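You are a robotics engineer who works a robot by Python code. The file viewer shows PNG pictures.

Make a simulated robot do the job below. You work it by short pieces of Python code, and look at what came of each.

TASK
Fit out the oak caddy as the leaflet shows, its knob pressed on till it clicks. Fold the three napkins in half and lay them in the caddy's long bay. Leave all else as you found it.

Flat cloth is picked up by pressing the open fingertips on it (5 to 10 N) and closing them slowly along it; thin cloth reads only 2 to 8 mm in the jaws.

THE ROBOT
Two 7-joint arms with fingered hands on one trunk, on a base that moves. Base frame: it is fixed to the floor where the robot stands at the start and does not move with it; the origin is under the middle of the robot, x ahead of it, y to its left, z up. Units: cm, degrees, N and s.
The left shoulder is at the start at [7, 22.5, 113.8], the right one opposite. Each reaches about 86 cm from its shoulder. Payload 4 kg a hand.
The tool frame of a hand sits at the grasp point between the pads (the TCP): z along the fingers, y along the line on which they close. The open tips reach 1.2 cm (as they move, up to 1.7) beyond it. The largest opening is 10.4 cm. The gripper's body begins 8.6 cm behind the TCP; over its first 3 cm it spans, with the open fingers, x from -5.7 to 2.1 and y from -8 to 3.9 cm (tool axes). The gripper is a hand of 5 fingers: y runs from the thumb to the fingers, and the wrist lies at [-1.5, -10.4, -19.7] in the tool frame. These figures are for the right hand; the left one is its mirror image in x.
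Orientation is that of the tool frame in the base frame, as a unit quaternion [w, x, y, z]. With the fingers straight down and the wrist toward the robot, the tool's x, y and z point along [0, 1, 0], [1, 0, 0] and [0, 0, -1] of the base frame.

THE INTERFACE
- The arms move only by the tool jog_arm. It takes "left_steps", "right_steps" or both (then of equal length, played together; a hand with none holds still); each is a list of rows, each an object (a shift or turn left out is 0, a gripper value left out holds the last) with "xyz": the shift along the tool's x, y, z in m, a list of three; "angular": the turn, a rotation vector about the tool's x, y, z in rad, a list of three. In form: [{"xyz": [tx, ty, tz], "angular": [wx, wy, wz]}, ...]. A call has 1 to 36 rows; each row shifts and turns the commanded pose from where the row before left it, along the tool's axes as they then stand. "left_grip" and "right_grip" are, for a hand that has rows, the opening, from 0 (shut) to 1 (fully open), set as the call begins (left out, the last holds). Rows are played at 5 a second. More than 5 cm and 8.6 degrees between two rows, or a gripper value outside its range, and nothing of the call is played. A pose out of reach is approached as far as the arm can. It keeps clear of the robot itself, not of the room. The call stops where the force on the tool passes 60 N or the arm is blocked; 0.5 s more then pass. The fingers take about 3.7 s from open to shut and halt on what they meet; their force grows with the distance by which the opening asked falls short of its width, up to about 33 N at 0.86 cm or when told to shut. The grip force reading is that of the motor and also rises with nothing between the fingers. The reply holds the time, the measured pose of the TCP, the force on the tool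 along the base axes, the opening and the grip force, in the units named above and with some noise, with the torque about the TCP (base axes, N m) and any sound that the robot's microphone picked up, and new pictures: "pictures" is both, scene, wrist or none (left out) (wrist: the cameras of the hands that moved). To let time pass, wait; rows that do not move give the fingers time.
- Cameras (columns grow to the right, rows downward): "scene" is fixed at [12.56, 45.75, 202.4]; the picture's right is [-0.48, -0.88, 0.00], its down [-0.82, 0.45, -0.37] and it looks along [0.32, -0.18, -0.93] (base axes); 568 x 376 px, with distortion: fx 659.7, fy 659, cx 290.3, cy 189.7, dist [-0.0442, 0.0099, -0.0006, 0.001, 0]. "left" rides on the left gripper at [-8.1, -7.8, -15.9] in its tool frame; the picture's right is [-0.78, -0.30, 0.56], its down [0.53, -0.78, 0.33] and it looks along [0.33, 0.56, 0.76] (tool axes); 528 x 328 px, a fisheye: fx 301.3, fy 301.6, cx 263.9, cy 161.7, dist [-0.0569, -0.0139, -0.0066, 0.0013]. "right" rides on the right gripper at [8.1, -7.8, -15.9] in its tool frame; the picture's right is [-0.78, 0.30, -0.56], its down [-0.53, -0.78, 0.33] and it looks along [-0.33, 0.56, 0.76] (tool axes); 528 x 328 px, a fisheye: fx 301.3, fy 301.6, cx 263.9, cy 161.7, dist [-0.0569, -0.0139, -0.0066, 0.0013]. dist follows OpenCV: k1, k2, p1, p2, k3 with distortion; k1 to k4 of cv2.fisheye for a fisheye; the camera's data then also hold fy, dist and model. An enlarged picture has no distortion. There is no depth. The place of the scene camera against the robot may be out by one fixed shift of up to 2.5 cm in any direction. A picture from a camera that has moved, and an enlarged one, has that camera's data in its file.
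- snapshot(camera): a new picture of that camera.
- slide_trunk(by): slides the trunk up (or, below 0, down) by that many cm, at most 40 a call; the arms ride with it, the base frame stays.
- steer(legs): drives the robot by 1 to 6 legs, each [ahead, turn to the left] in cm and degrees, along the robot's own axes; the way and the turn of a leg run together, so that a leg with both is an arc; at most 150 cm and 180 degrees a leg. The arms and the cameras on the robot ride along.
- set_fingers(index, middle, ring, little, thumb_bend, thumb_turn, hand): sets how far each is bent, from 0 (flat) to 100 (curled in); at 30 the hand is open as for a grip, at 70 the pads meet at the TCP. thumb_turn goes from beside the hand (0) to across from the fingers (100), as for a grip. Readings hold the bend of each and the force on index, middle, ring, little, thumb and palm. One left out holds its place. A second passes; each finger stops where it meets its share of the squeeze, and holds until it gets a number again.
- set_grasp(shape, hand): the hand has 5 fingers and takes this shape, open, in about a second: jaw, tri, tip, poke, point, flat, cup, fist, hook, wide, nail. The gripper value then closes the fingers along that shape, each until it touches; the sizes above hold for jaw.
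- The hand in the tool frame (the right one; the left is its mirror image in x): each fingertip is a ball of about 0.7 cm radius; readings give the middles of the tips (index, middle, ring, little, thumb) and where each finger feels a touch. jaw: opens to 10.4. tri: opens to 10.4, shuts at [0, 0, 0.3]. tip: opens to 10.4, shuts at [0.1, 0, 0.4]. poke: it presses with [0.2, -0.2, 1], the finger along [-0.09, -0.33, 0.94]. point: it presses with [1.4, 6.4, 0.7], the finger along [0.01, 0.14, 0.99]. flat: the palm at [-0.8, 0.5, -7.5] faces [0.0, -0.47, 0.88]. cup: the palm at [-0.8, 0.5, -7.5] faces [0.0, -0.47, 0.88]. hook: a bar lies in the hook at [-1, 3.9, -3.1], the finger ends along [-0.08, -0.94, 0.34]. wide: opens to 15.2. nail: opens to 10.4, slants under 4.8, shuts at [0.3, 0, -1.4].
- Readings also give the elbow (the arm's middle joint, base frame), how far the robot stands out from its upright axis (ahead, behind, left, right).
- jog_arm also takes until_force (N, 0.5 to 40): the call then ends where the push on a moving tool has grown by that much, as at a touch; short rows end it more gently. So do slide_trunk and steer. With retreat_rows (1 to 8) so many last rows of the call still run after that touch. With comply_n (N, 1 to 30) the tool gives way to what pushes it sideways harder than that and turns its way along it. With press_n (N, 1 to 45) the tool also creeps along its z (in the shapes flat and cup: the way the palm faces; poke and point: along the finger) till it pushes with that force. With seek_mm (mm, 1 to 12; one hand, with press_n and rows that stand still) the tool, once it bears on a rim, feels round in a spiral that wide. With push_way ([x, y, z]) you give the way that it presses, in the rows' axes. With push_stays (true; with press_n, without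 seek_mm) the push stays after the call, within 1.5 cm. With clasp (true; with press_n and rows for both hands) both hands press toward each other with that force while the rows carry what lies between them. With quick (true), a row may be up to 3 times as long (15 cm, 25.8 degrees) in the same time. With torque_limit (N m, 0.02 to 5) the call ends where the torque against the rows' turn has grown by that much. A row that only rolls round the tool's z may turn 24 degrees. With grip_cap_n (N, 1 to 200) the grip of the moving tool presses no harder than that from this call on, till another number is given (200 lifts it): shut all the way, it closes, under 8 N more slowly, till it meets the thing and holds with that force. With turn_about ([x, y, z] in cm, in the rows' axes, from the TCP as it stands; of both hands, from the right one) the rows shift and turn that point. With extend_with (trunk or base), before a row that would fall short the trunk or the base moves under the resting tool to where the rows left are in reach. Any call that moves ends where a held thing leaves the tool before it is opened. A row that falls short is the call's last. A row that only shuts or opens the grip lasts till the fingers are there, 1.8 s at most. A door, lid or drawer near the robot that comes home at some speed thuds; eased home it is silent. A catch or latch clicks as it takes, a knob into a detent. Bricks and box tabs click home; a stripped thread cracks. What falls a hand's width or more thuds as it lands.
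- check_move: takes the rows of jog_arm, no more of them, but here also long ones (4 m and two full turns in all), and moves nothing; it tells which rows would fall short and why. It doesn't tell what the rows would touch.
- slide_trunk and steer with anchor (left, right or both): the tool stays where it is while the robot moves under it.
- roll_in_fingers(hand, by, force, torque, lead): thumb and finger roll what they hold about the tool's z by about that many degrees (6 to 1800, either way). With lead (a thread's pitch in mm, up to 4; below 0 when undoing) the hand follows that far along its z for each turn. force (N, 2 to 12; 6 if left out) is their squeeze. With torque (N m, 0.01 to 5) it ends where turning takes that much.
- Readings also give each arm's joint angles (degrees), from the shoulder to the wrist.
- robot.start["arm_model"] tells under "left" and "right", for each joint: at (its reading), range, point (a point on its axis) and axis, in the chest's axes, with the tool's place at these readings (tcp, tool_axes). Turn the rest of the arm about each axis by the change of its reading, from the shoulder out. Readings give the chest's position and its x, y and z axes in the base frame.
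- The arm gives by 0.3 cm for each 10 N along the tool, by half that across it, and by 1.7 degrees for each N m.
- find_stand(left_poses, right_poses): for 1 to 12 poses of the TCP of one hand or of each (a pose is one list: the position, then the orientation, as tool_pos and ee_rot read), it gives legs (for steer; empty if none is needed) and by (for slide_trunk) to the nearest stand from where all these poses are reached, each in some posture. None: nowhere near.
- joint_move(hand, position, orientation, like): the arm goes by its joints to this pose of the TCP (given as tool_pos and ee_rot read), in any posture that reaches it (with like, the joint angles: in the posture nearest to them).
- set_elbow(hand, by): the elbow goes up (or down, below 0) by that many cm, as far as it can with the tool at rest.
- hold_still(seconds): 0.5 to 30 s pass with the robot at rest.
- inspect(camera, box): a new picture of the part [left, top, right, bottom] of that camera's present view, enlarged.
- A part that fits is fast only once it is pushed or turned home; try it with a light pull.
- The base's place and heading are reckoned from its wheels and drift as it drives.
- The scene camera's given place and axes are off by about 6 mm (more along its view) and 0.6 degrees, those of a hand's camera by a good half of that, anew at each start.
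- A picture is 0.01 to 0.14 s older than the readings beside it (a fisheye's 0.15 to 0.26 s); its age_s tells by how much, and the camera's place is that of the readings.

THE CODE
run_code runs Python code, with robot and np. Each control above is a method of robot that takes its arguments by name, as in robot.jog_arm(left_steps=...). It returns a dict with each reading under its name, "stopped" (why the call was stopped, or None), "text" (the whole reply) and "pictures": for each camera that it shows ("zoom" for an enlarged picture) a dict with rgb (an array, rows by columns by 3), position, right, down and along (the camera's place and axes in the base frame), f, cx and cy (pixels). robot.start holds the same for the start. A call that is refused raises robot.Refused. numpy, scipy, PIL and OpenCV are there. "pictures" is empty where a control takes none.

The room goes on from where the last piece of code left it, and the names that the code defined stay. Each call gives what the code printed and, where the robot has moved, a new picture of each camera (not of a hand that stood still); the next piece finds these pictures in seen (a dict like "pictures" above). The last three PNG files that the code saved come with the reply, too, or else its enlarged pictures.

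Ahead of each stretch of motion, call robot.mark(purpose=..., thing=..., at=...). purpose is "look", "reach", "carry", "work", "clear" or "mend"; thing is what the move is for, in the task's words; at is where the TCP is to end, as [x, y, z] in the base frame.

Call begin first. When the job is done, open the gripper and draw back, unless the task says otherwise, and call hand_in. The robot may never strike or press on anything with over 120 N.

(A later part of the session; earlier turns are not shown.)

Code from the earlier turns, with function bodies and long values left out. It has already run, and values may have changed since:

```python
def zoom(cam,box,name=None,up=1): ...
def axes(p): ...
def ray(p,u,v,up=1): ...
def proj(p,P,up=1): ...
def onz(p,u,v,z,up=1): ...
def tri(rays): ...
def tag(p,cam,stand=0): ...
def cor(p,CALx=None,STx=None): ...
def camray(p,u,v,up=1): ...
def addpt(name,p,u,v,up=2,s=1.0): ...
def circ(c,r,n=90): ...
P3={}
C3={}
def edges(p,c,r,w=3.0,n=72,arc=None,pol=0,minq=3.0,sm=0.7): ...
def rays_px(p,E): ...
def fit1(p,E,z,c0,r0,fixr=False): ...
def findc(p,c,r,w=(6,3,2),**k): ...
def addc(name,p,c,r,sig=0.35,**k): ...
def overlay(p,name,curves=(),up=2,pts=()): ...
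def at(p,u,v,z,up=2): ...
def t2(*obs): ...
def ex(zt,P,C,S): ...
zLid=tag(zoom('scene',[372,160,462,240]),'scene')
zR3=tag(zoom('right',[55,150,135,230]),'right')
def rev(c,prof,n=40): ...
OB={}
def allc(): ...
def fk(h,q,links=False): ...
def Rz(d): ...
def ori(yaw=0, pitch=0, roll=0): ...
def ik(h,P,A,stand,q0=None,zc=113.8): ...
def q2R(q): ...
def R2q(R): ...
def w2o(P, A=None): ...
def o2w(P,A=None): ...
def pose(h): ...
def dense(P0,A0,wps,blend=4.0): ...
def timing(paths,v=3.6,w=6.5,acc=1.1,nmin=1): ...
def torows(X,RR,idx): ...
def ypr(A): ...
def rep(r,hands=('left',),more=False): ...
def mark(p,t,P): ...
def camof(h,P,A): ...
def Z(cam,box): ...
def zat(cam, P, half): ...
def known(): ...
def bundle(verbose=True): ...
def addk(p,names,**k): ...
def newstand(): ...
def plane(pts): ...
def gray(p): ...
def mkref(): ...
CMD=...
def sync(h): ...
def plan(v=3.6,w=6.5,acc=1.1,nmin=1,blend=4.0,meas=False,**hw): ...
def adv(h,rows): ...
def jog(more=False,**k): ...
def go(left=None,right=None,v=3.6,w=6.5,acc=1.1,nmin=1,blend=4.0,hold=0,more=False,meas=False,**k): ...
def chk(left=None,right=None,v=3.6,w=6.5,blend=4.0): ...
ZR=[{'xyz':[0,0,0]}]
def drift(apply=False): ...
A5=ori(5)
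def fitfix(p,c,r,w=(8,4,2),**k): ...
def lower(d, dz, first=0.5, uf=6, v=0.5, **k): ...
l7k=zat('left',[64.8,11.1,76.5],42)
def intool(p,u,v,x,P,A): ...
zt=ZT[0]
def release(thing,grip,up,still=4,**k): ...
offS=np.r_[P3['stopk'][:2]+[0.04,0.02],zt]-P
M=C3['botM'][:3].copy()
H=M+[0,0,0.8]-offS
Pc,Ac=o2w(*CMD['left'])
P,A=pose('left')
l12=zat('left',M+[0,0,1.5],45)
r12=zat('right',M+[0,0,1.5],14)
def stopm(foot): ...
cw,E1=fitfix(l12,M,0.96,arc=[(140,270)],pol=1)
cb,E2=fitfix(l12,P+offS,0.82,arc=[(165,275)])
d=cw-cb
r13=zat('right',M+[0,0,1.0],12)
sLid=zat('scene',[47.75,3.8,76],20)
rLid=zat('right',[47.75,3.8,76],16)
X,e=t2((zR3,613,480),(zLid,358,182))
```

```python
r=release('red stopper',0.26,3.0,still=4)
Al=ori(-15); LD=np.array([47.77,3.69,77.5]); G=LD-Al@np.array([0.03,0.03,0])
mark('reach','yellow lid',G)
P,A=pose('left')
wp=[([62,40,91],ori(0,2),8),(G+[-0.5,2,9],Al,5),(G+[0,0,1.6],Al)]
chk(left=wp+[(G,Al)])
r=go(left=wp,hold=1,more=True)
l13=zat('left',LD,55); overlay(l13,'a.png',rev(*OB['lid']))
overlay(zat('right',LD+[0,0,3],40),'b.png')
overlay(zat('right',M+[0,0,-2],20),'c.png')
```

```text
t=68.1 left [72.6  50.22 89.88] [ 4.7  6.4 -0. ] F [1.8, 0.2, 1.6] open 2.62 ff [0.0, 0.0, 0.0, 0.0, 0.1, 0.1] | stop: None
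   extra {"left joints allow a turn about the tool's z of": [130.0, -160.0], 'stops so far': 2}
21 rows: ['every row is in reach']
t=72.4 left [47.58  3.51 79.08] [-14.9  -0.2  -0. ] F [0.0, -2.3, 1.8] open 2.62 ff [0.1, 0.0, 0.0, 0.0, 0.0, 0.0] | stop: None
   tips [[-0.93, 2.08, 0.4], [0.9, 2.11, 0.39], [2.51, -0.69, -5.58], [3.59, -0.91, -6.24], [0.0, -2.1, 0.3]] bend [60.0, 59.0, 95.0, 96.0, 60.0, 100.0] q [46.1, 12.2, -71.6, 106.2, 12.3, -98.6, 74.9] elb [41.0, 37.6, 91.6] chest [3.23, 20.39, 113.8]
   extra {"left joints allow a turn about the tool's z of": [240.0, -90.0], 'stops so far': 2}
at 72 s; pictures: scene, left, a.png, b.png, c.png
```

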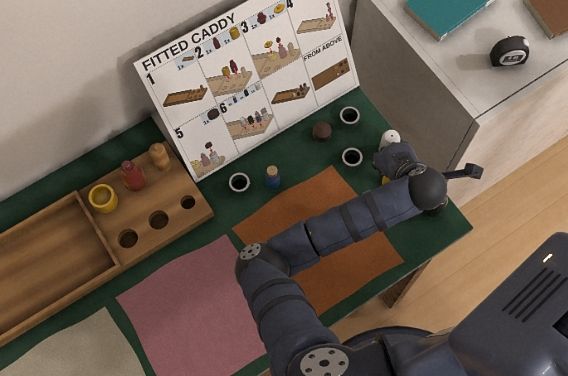

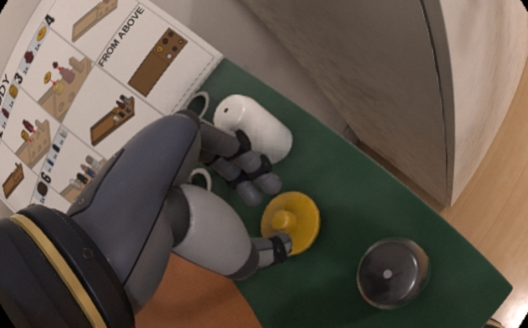

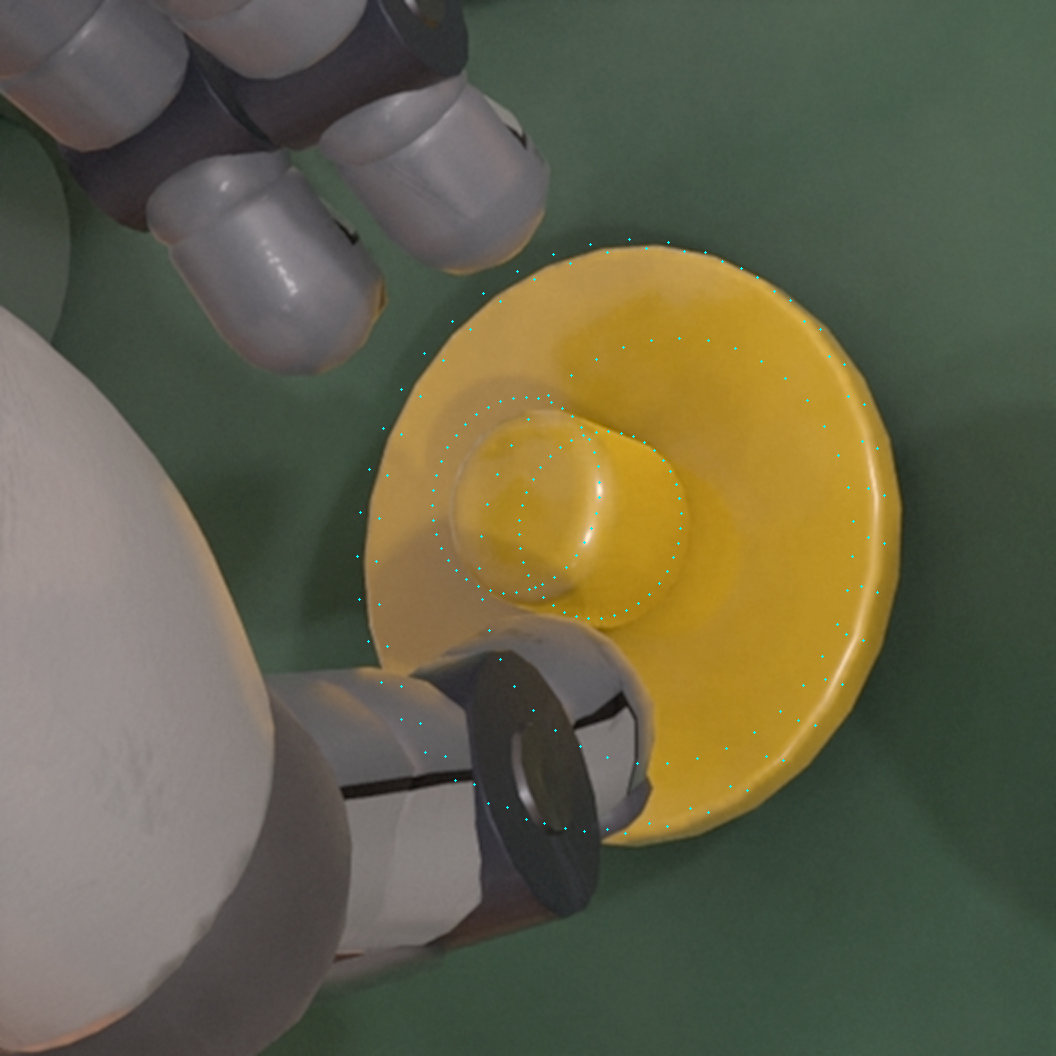

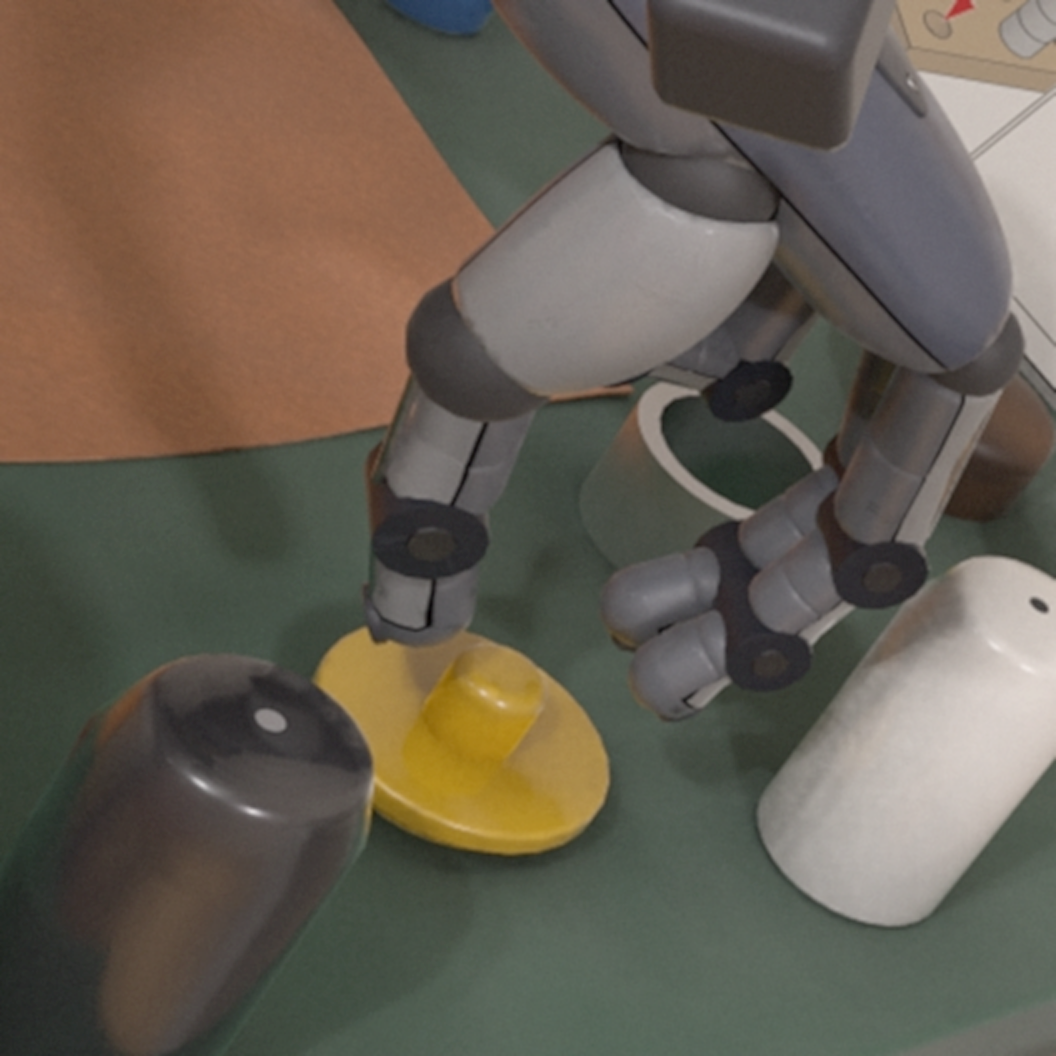

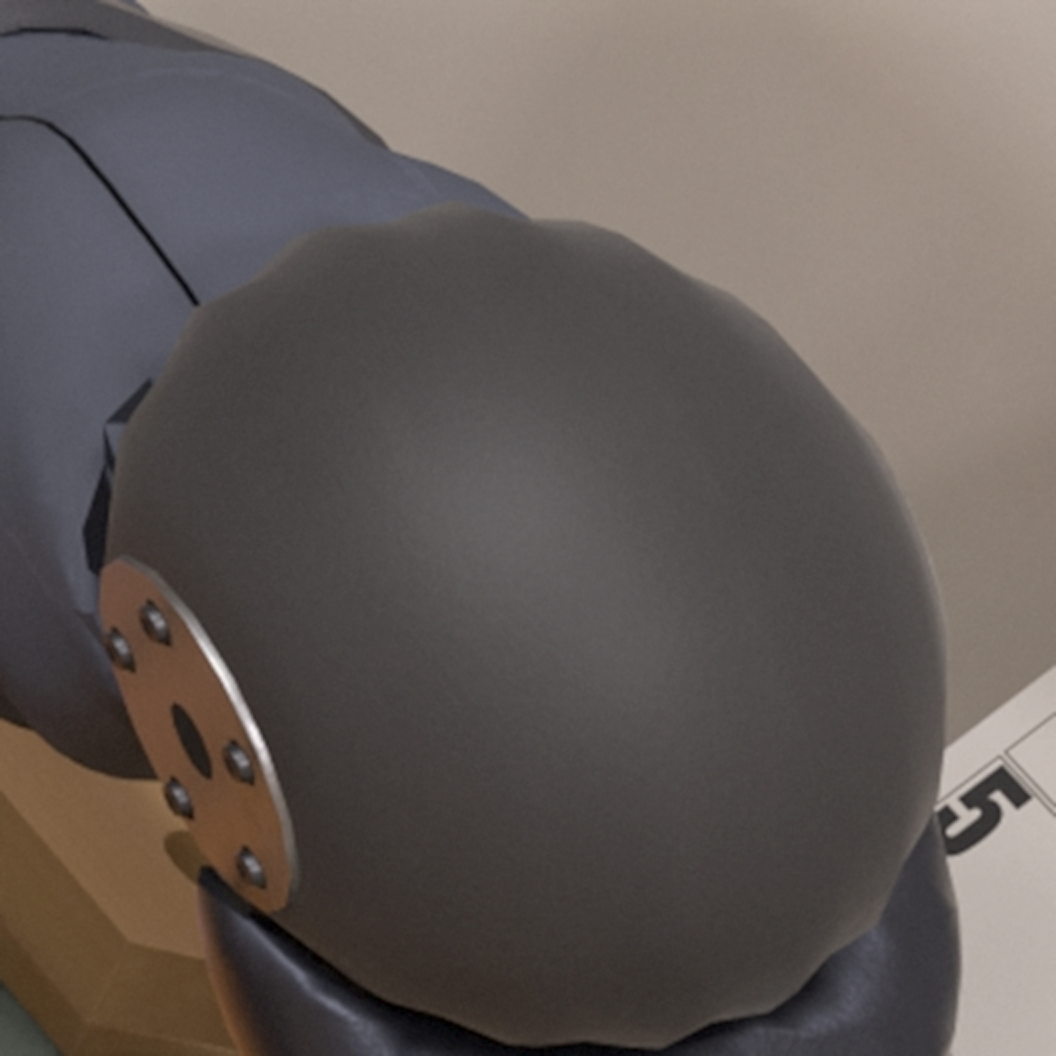

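```python
sP=zat('scene',[72,55,82],36)
cP,rP,E=findc(sP,[71.92,57.54,81.1],1.98,pol=1,w=(6,3,2)); print('pot mouth',cP,rP)
overlay(sP,'c.png',[circ(cP,rP,60)])
G2=np.array([47.66,3.65,77.43])
r=go(left=[(G2+[0,0,1.0],Al,0.2),(G2,Al)],v=0.6,acc=0.3,meas=True,until_force=6)
assert not r['stopped']
r=jog(True,left_steps=ZR,left_grip=0.0,grip_cap_n=8)
P,A=pose('left'); hL=P[2]-zt
H=cP+[0,0,hL+0.8]-A5@np.array([0.02,0.03,0])
mark('carry','yellow lid onto the pot',H-[0,0,1.4])
r=go(left=[(P+[-0.5,0.5,10],A,4),([61,56,89],A5,7),(H+[0,0,3],A5,2),(H,A5)],hold=2,more=True)
P,A=pose('left')
l14=zat('left',cP+[0,0,1.5],60); r14=zat('right',cP+[0,0,1.5],16)
def lidm(f): return [circ(f+[0,0,z],rr,50) for rr,z in[(1.83,0),(2.45,0.7),(2.45,1.05),(0.78,2.3)]]
f0=np.r_[(P+A@np.array([0.02,0.03,0]))[:2],P[2]-hL]
for p,n in((l14,'a.png'),(r14,'b.png')): overlay(p,n,lidm(f0)+[circ(cP,1.98,50),circ(cP,2.45,50)])
print(f0,cP)
```

```text
pot mouth [71.82 57.53 81.1 ] 1.9812133851853386
t=73.8 left [47.76  3.65 77.42] [-14.9  -0.1   0.1] F [0.0, -1.3, -0.5] open 2.62 ff [0.0, 0.1, 0.0, 0.0, 0.0, 0.0] | stop: None
   extra {"left joints allow a turn about the tool's z of": [240.0, -30.0], 'stops so far': 2}
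t=75.5 left [47.74  3.63 77.46] [-14.9  -0.2  -0. ] F [-0.3, -1.5, 0.0] open 0.78 ff [2.5, 3.4, 0.0, 0.1, 5.0, 0.1] | stop: None
   tips [[-0.81, 1.01, 0.4], [0.73, 1.11, 0.38], [2.4, -0.72, -6.02], [3.59, -0.78, -6.59], [-0.04, -1.24, 0.37]] bend [68.0, 67.0, 98.0, 99.0, 67.0, 100.0] q [44.8, 12.6, -72.4, 104.8, 11.0, -96.2, 75.1] elb [40.49, 38.0, 91.1] chest [3.23, 20.38, 113.8]
   extra {'left_mean force': [-0.12, -1.33, -0.02], 'left_touch': [[-0.51, 0.62, 0.37], [0.56, 0.68, 0.38], None, None, [0.11, -0.6, 0.37]], 'right_mean force': [-0.16, 0.23, 0.27], "left joints allow a turn about the tool's z of": [240.0, -30.0], 'stops so far': 2}
t=81.1 left [71.75 57.33 84.22] [5.  0.  0.2] F [0.5, -1.5, 2.0] open 0.68 ff [1.8, 4.0, 0.0, 0.0, 5.0, 0.0] | stop: None
   tips [[-0.81, 1.01, 0.4], [0.89, 1.15, 0.45], [2.47, -0.33, -6.49], [3.67, -0.65, -7.09], [0.11, -1.13, 0.32]] bend [69.0, 67.0, 100.0, 100.0, 68.0, 100.0] q [33.3, 74.5, -37.1, 86.2, 57.3, -54.4, 34.5] elb [32.4, 67.9, 106.3] chest [3.24, 20.41, 113.79]
   extra {'left_mean force': [0.33, -1.39, 1.55], 'left_touch': [[-0.37, 0.58, 0.46], [0.55, 0.7, 0.41], None, None, [0.04, -0.68, 0.27]], 'right_mean force': [-0.57, -0.23, 0.77], "left joints allow a turn about the tool's z of": [90.0, -130.0], 'stops so far': 2}
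[71.78 57.35 81.9 ] [71.82 57.53 81.1 ]
at 81 s; pictures: scene, left, c.png, a.png, b.png
```

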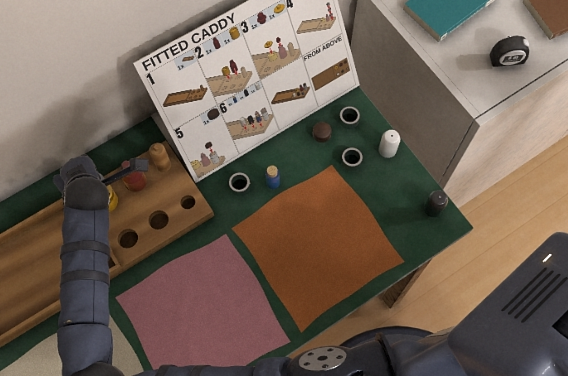

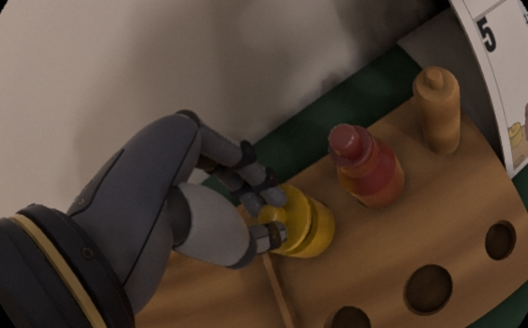

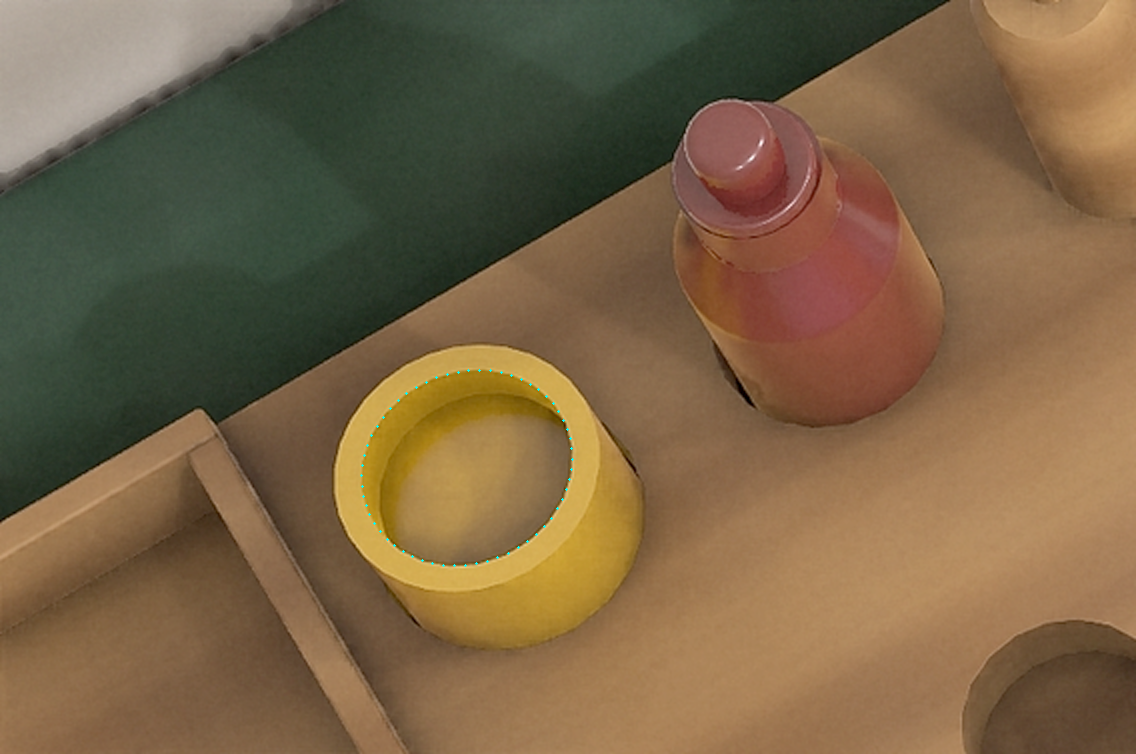

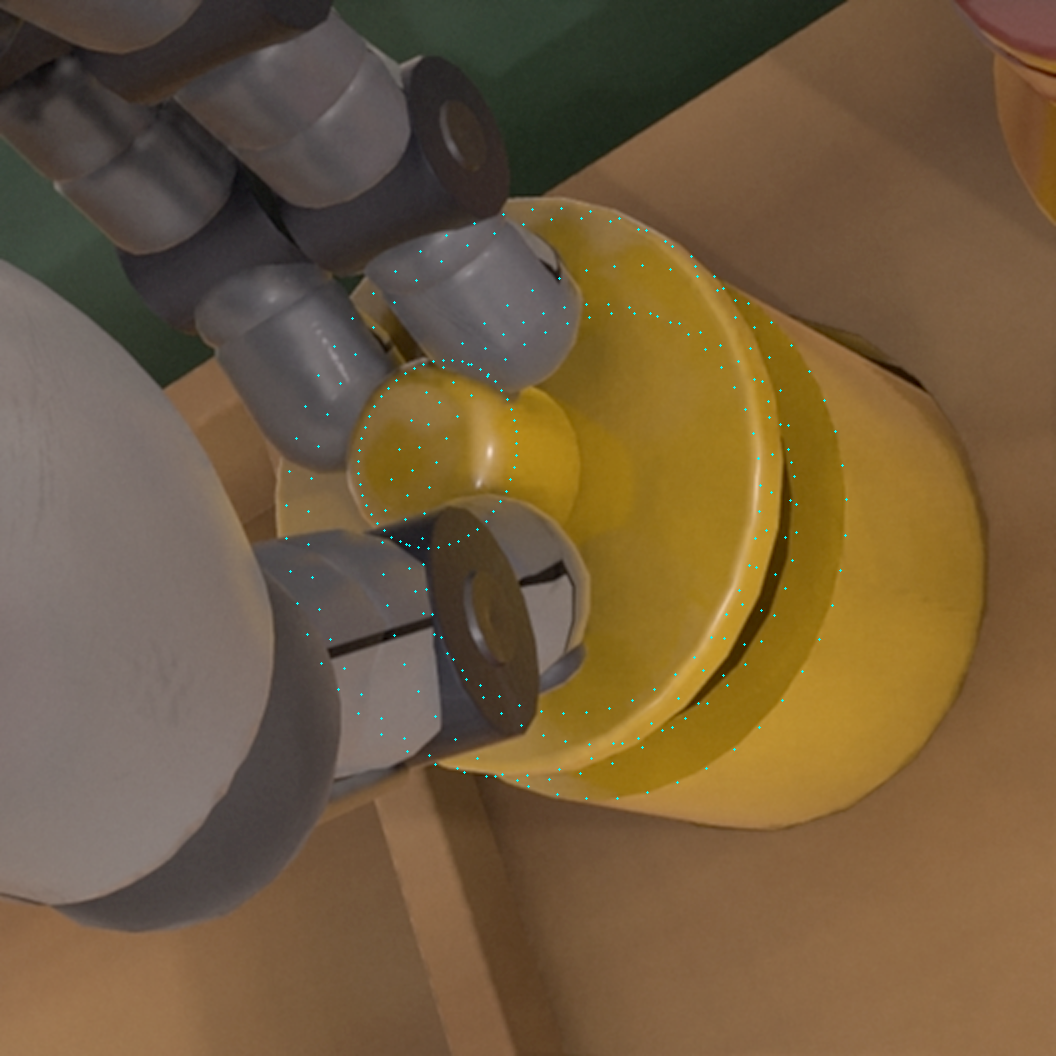

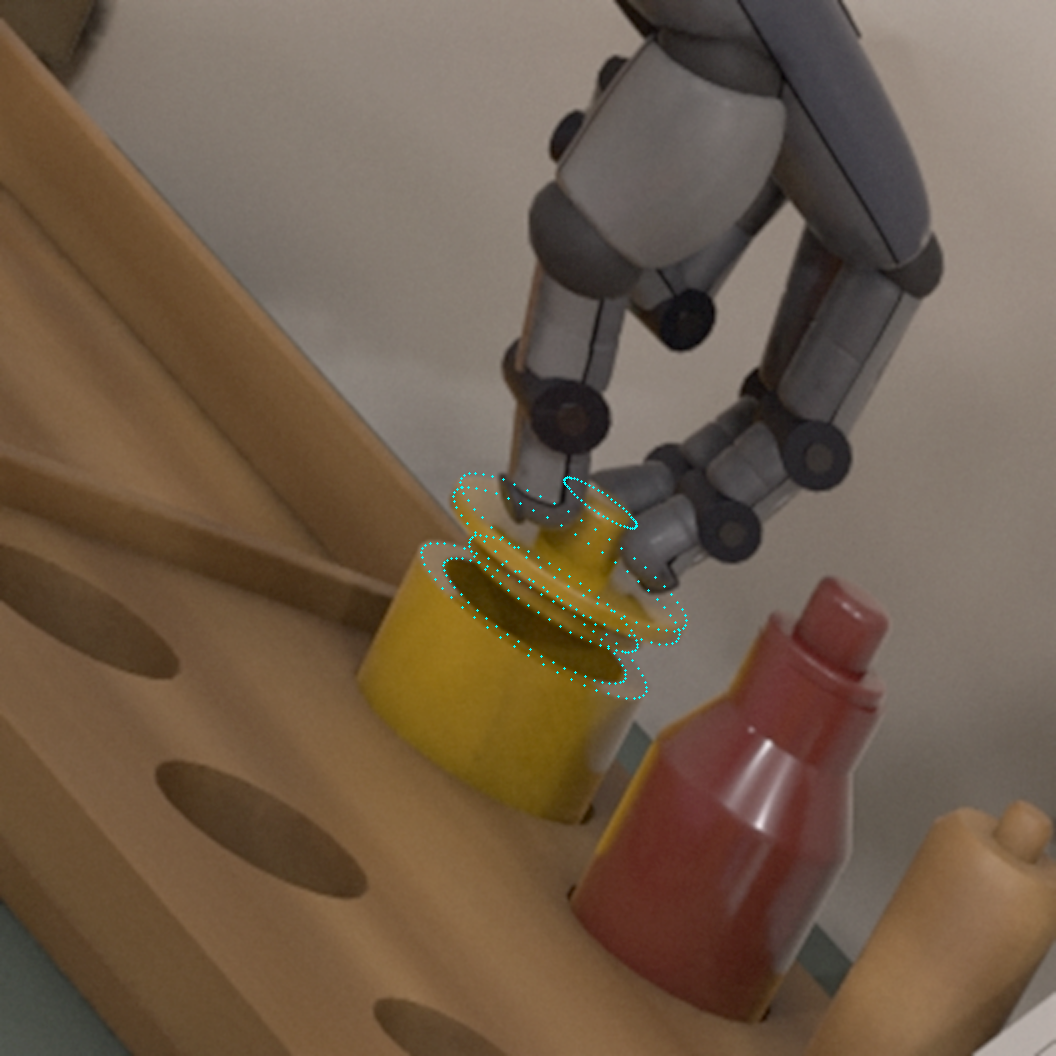

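```python
r=lower([-0.01,0.16],1.5,first=0.4,uf=5,v=0.4,hold=1,more=True)
print('foot z',pose('left')[0][2]-hL)
overlay(zat('right',cP+[0,0,0.5],12),'a.png')
```

```text
t=82.7 left [71.75 57.51 82.77] [5.  0.  0.2] F [-1.5, -2.7, 1.6] open 0.71 ff [1.9, 4.1, 0.0, 0.0, 5.4, 0.1] | stop: None
   tips [[-0.81, 1.01, 0.4], [0.89, 1.15, 0.45], [2.47, -0.33, -6.49], [3.67, -0.65, -7.09], [0.11, -1.13, 0.32]] bend [68.0, 67.0, 100.0, 100.0, 68.0, 100.0] q [32.1, 73.8, -37.5, 85.1, 56.5, -52.5, 34.7] elb [32.4, 67.7, 105.9] chest [3.23, 20.39, 113.79]
   extra {'left_touch': [[-0.36, 0.58, 0.34], [0.46, 0.71, 0.37], None, None, [0.09, -0.63, 0.37]], "left joints allow a turn about the tool's z of": [90.0, -130.0], 'stops so far': 2}
foot z 80.45212197804086
at 83 s; pictures: scene, left, a.png
```

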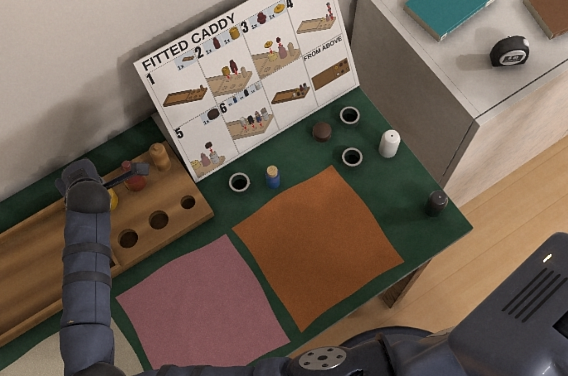

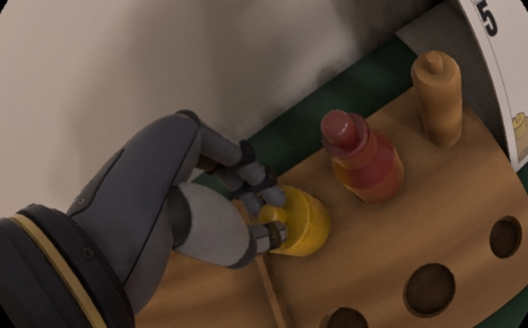

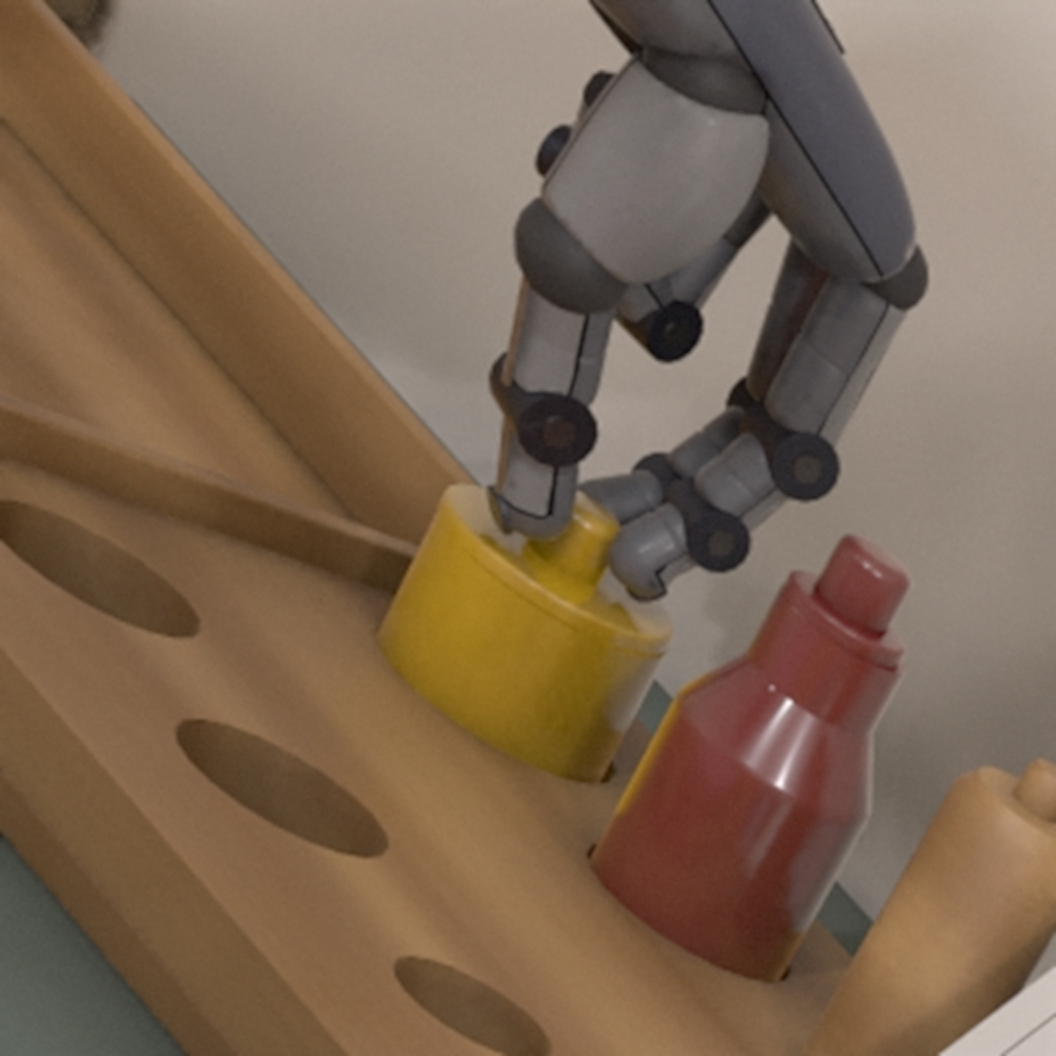

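```python
r=release('yellow lid',0.56,3.0,still=3)
def ringG(n,A): return np.r_[C3[n][:2],77.22]-A@np.array([0.05,-0.1,0])+[0,0.08,0]
Ar=ori(0); G=ringG('ringC',Ar)
mark('reach','first ring',G)
r=go(left=[([64,55,87],A5,4),(G+[0,1,9],Ar,5),(G,Ar)],hold=2,more=True)
l15=zat('left',C3['ringC'][:3],70); overlay(l15,'a.png',known())
```

```text
t=85.7 left [71.7  57.53 85.76] [5.  0.  0.2] F [0.9, -2.9, 2.0] open 5.68 ff [0.0, 0.0, 0.0, 0.1, 0.0, 0.1] | stop: None
   extra {"left joints allow a turn about the tool's z of": [90.0, -130.0], 'stops so far': 2}
t=89.0 left [62.63 31.74 77.22] [ 0.  -0.1  0.1] F [0.3, -0.7, 1.4] open 5.68 ff [0.0, 0.0, 0.0, 0.0, 0.0, 0.0] | stop: None
   tips [[-0.83, 3.66, 0.39], [0.91, 3.67, 0.41], [2.47, -0.68, -5.51], [3.55, -0.93, -6.14], [0.08, -3.69, 0.29]] bend [48.0, 48.0, 95.0, 96.0, 49.0, 100.0] q [33.6, 51.3, -48.8, 109.4, 24.6, -76.3, 65.0] elb [36.5, 59.6, 96.3] chest [3.24, 20.4, 113.75]
   extra {'left_mean force': [0.15, -0.7, 1.32], 'right_mean force': [-0.65, -0.79, 0.59], "left joints allow a turn about the tool's z of": [210.0, -110.0], 'stops so far': 2}
at 89 s; pictures: scene, left, a.png
```

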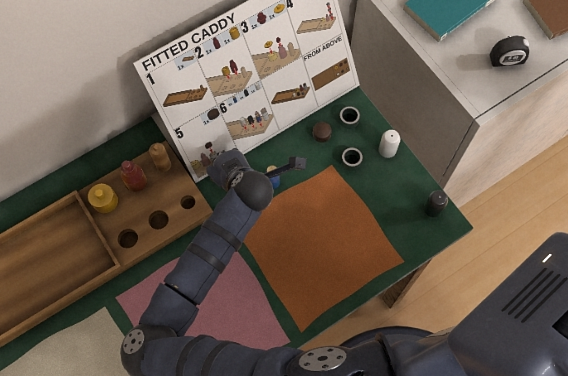

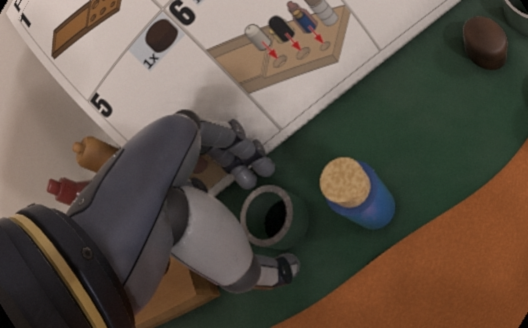

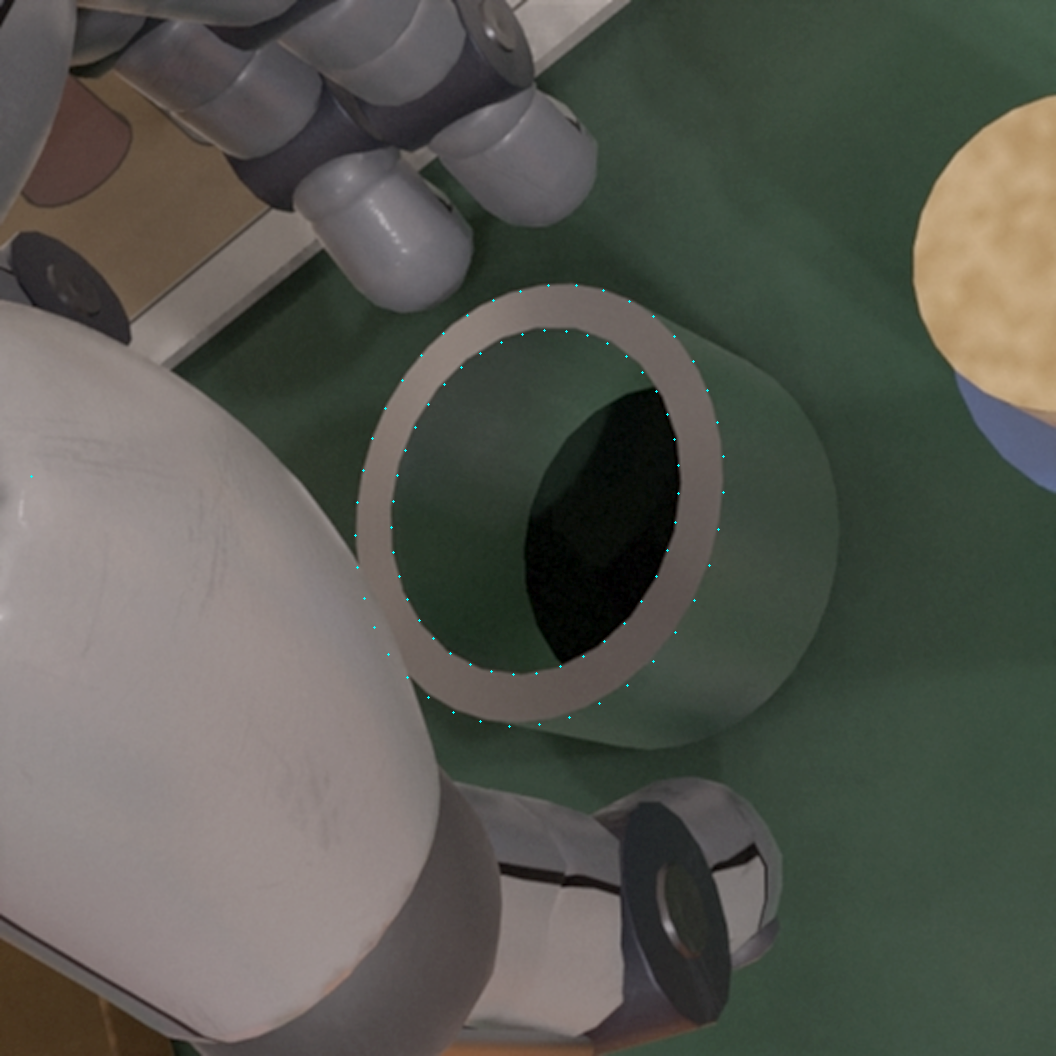

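```python
l15b=zat('left',[60.1,25.45,79],55)
c1,r1_,_=findc(l15b,at(l15b,*proj(cor(l15b),[60.15,25.4,81.4],2)[0],81.4),1.0,w=(25,8,3),pol=-1,arc=[(-60,140)]) if False else (None,None,None)
OB['blue']=([60.15,25.4],[(1.35,zt),(1.35,80.2),(1.0,80.2),(1.0,81.4)])
overlay(l15b,'c.png',rev(*OB['blue']))
POST=C3['postT'][:3].copy()
def carry_ring(label,via):
    global hR,r
    r=jog(True,left_steps=ZR,left_grip=0.0,grip_cap_n=10)
    P,A=pose('left'); hR=P[2]-zt
    H=np.r_[POST[:2],86.95+hR]-A5@np.array([0.05,-0.08,0])+[0.03,0.1,0]
    mark('carry',label+' onto the post',H-[0,0,6])
    r=go(left=[(P+[0,0,9],A,4)]+via+[(H+[0,0,1.2],A5,1),(H,A5)],hold=2,more=True)
    return meas_ring()
def meas_ring():
    P,A=pose('left'); top=np.r_[(P+A@np.array([0.05,-0.08,0]))[:2],P[2]-hR+2.39]
    l=zat('left',top+[0,0,-1],65); rr=zat('right',top+[0,0,-2],16)
    c,rad,E=findc(l,top,1.65,pol=1,w=(12,5,3)); c,E=fitfix(l,c,1.65,w=(3,2),pol=1)
    cur=[circ(c,1.65,50),circ(c,2.11,50),circ(c-[0,0,2.39],2.11,50),circ(POST,1.24,40),circ(POST-[0,0,0.6],1.5,40),circ([POST[0],POST[1],77.9],1.5,40)]
    overlay(l,'a.png',cur,pts=[E]); overlay(rr,'b.png',cur)
    print('ring top',c,round(rad,2),'post',POST,'in tool',A.T@(c-P))
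    return c
c=carry_ring('first ring',[([64,43,91],A5,5)])
```

```text
t=90.7 left [62.63 31.75 77.26] [ 0.  -0.   0.2] F [0.5, -0.5, 1.7] open 3.54 ff [3.0, 3.6, 0.0, 0.0, 6.4, 0.0] | stop: None
   tips [[-0.9, 2.26, 0.37], [0.91, 2.34, 0.42], [2.44, -0.71, -5.93], [3.59, -0.77, -6.62], [-0.12, -2.81, 0.35]] bend [57.0, 58.0, 98.0, 99.0, 54.0, 100.0] q [33.6, 51.3, -48.8, 109.4, 24.6, -76.3, 65.0] elb [36.5, 59.6, 96.3] chest [3.23, 20.4, 113.76]
   extra {'left_mean force': [0.33, -0.63, 1.55], 'left_touch': [[-0.79, 1.85, 0.37], [0.69, 1.79, 0.41], None, None, [-0.12, -2.19, 0.3]], 'right_mean force': [-0.68, -0.81, 0.59], "left joints allow a turn about the tool's z of": [210.0, -110.0], 'stops so far': 2}
t=93.7 left [73.42 43.7  89.09] [4.8 0.1 0.1] F [0.7, -0.2, 0.7] open 3.54 ff [4.8, 4.6, 0.0, 0.0, 9.0, 0.1] | stop: None
   tips [[-0.9, 2.26, 0.37], [0.81, 2.22, 0.46], [2.53, -0.36, -6.58], [3.72, -0.61, -6.95], [-0.02, -2.7, 0.26]] bend [58.0, 58.0, 100.0, 100.0, 55.0, 100.0] q [47.4, 58.7, -39.1, 92.6, 43.8, -75.8, 44.2] elb [38.6, 61.8, 102.6] chest [3.24, 20.41, 113.8]
   extra {'left_mean force': [0.44, -0.39, 1.02], 'left_touch': [[-0.82, 1.73, 0.43], [0.71, 1.85, 0.45], None, None, [-0.11, -2.25, 0.26]], 'right_mean force': [-0.99, -0.48, 0.86], "left joints allow a turn about the tool's z of": [110.0, -130.0], 'stops so far': 2}
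ring top [73.33 43.8  89.36] 1.65 post [73.4  43.82 85.68] in tool [ 0.11 -0.08 -0.27]
at 94 s; pictures: scene, left, c.png, a.png, b.png
```

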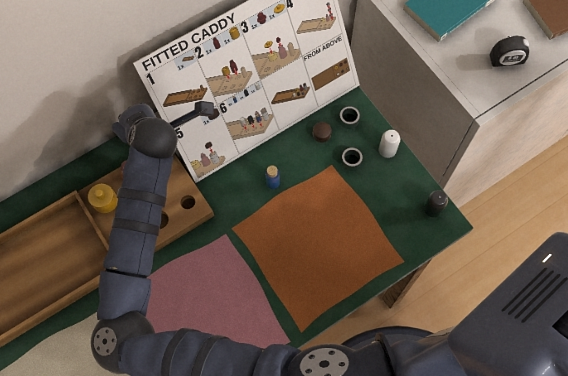

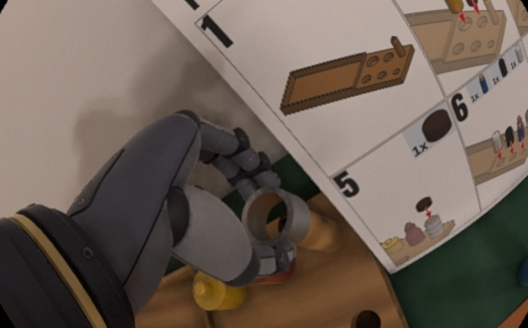

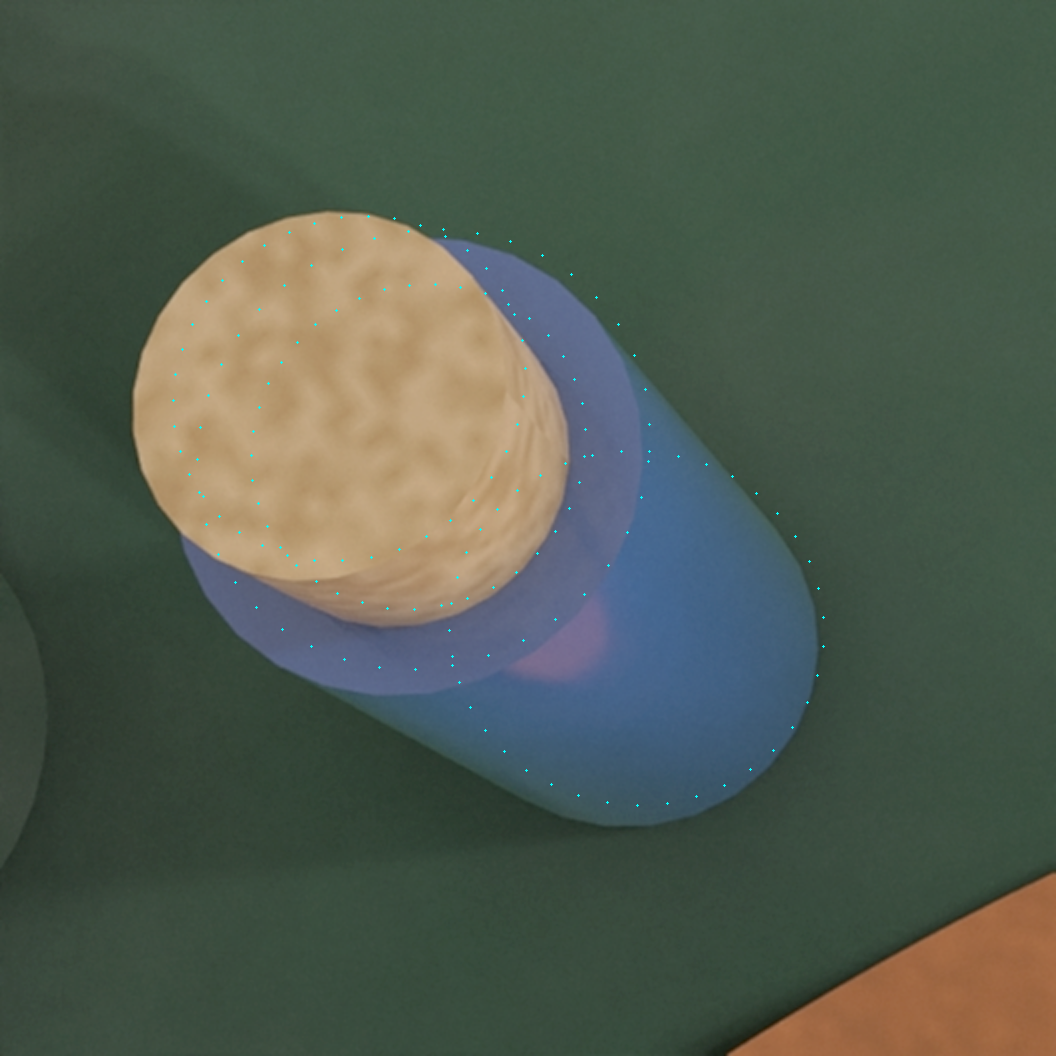

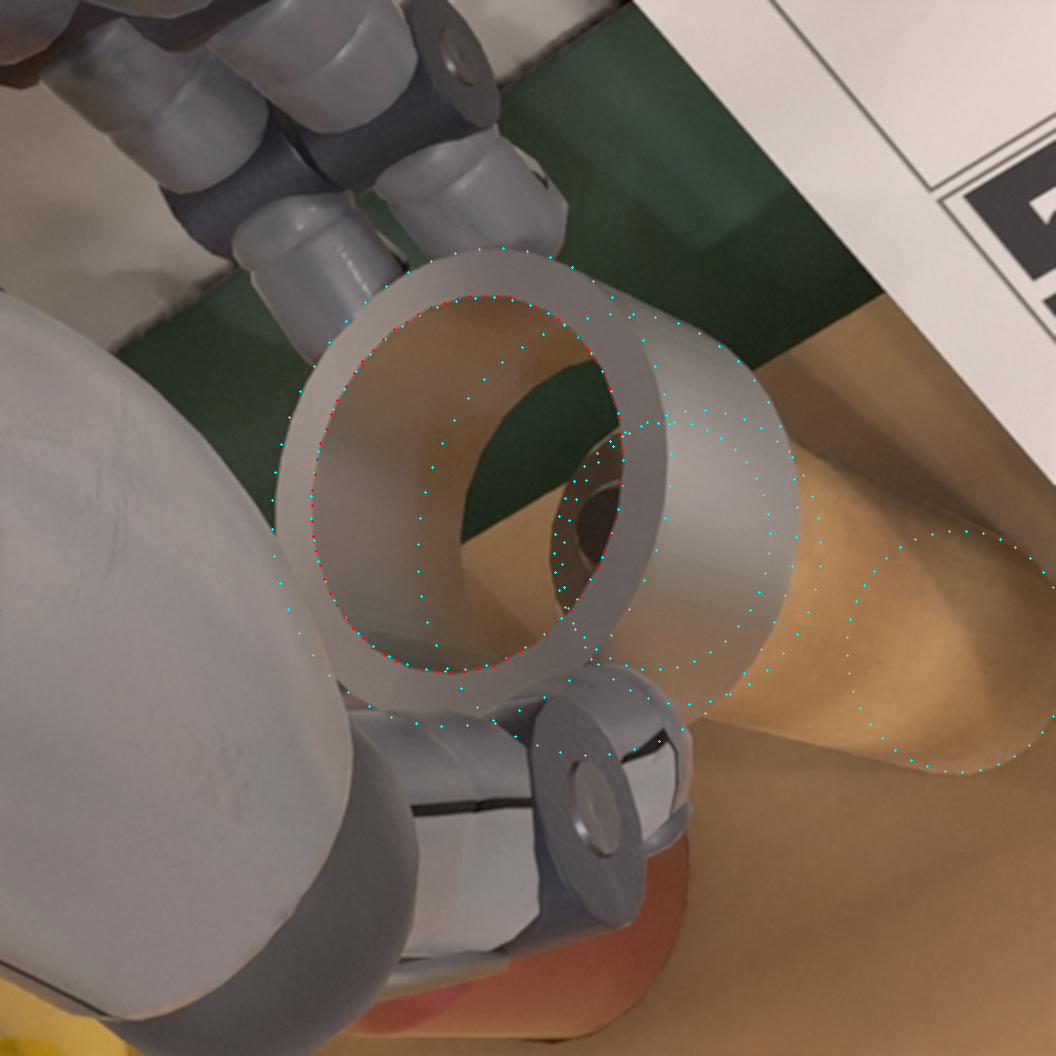

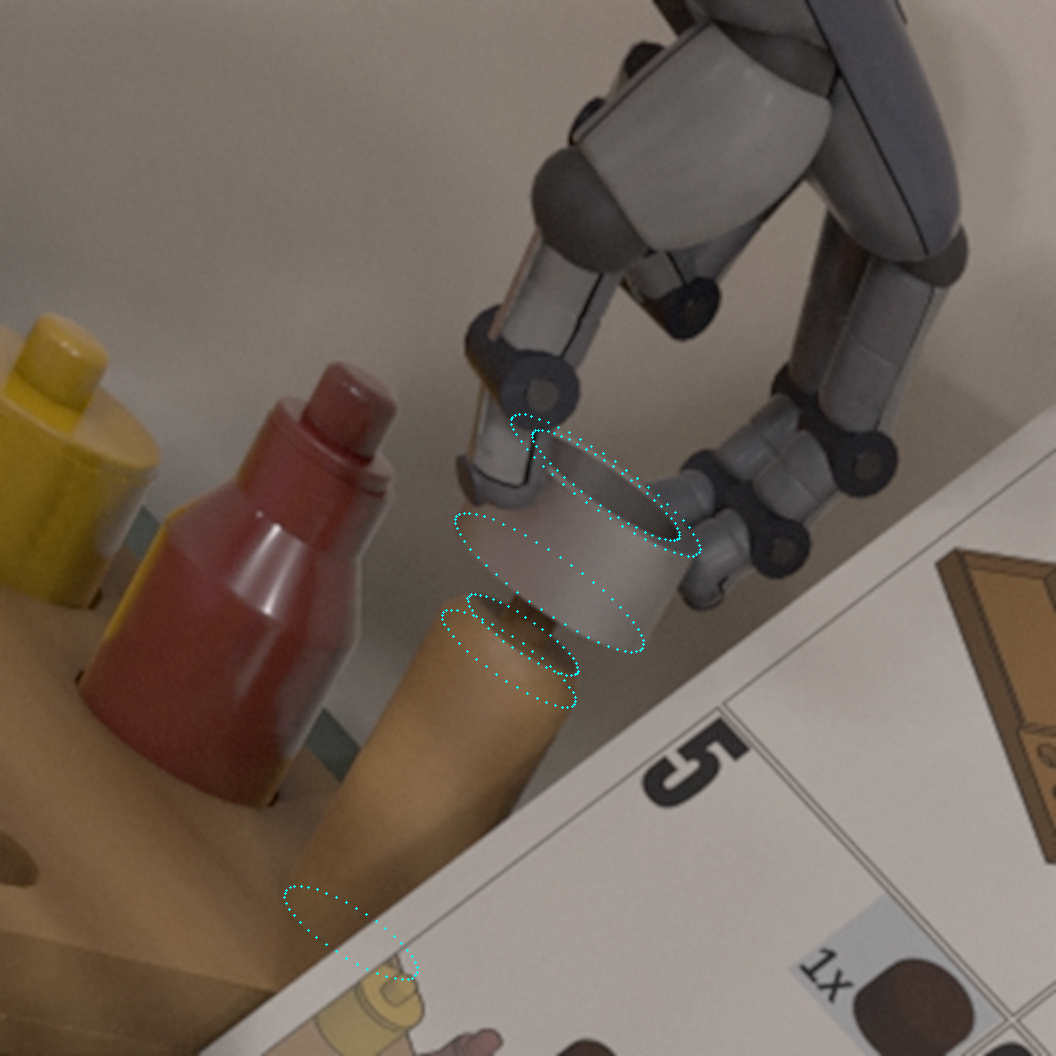

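```python
d=POST-c
r=lower(d,6.6,first=0.8,uf=5,v=0.5,hold=1,more=True)
overlay(zat('right',POST+[0,2,0],20),'a.png'); overlay(zat('left',POST+[0,1,0],90),'b.png')
```

```text
t=97.4 left [73.55 43.69 82.45] [4.8 0.1 0.1] F [0.7, -0.9, 0.5] open 3.33 ff [3.6, 4.4, 0.0, 0.0, 8.4, 0.0] | stop: None
   tips [[-0.9, 2.26, 0.37], [0.88, 2.31, 0.49], [2.53, -0.36, -6.58], [3.72, -0.61, -6.95], [-0.02, -2.7, 0.26]] bend [58.0, 57.0, 100.0, 100.0, 55.0, 100.0] q [41.2, 56.7, -40.5, 89.1, 39.5, -67.8, 46.1] elb [37.7, 61.4, 100.4] chest [3.24, 20.4, 113.8]
   extra {'left_touch': [[-0.7, 1.81, 0.34], [0.73, 1.77, 0.54], None, None, [-0.08, -2.24, 0.29]], "left joints allow a turn about the tool's z of": [110.0, -120.0], 'stops so far': 2}
at 97 s; pictures: scene, left, a.png, b.png
```

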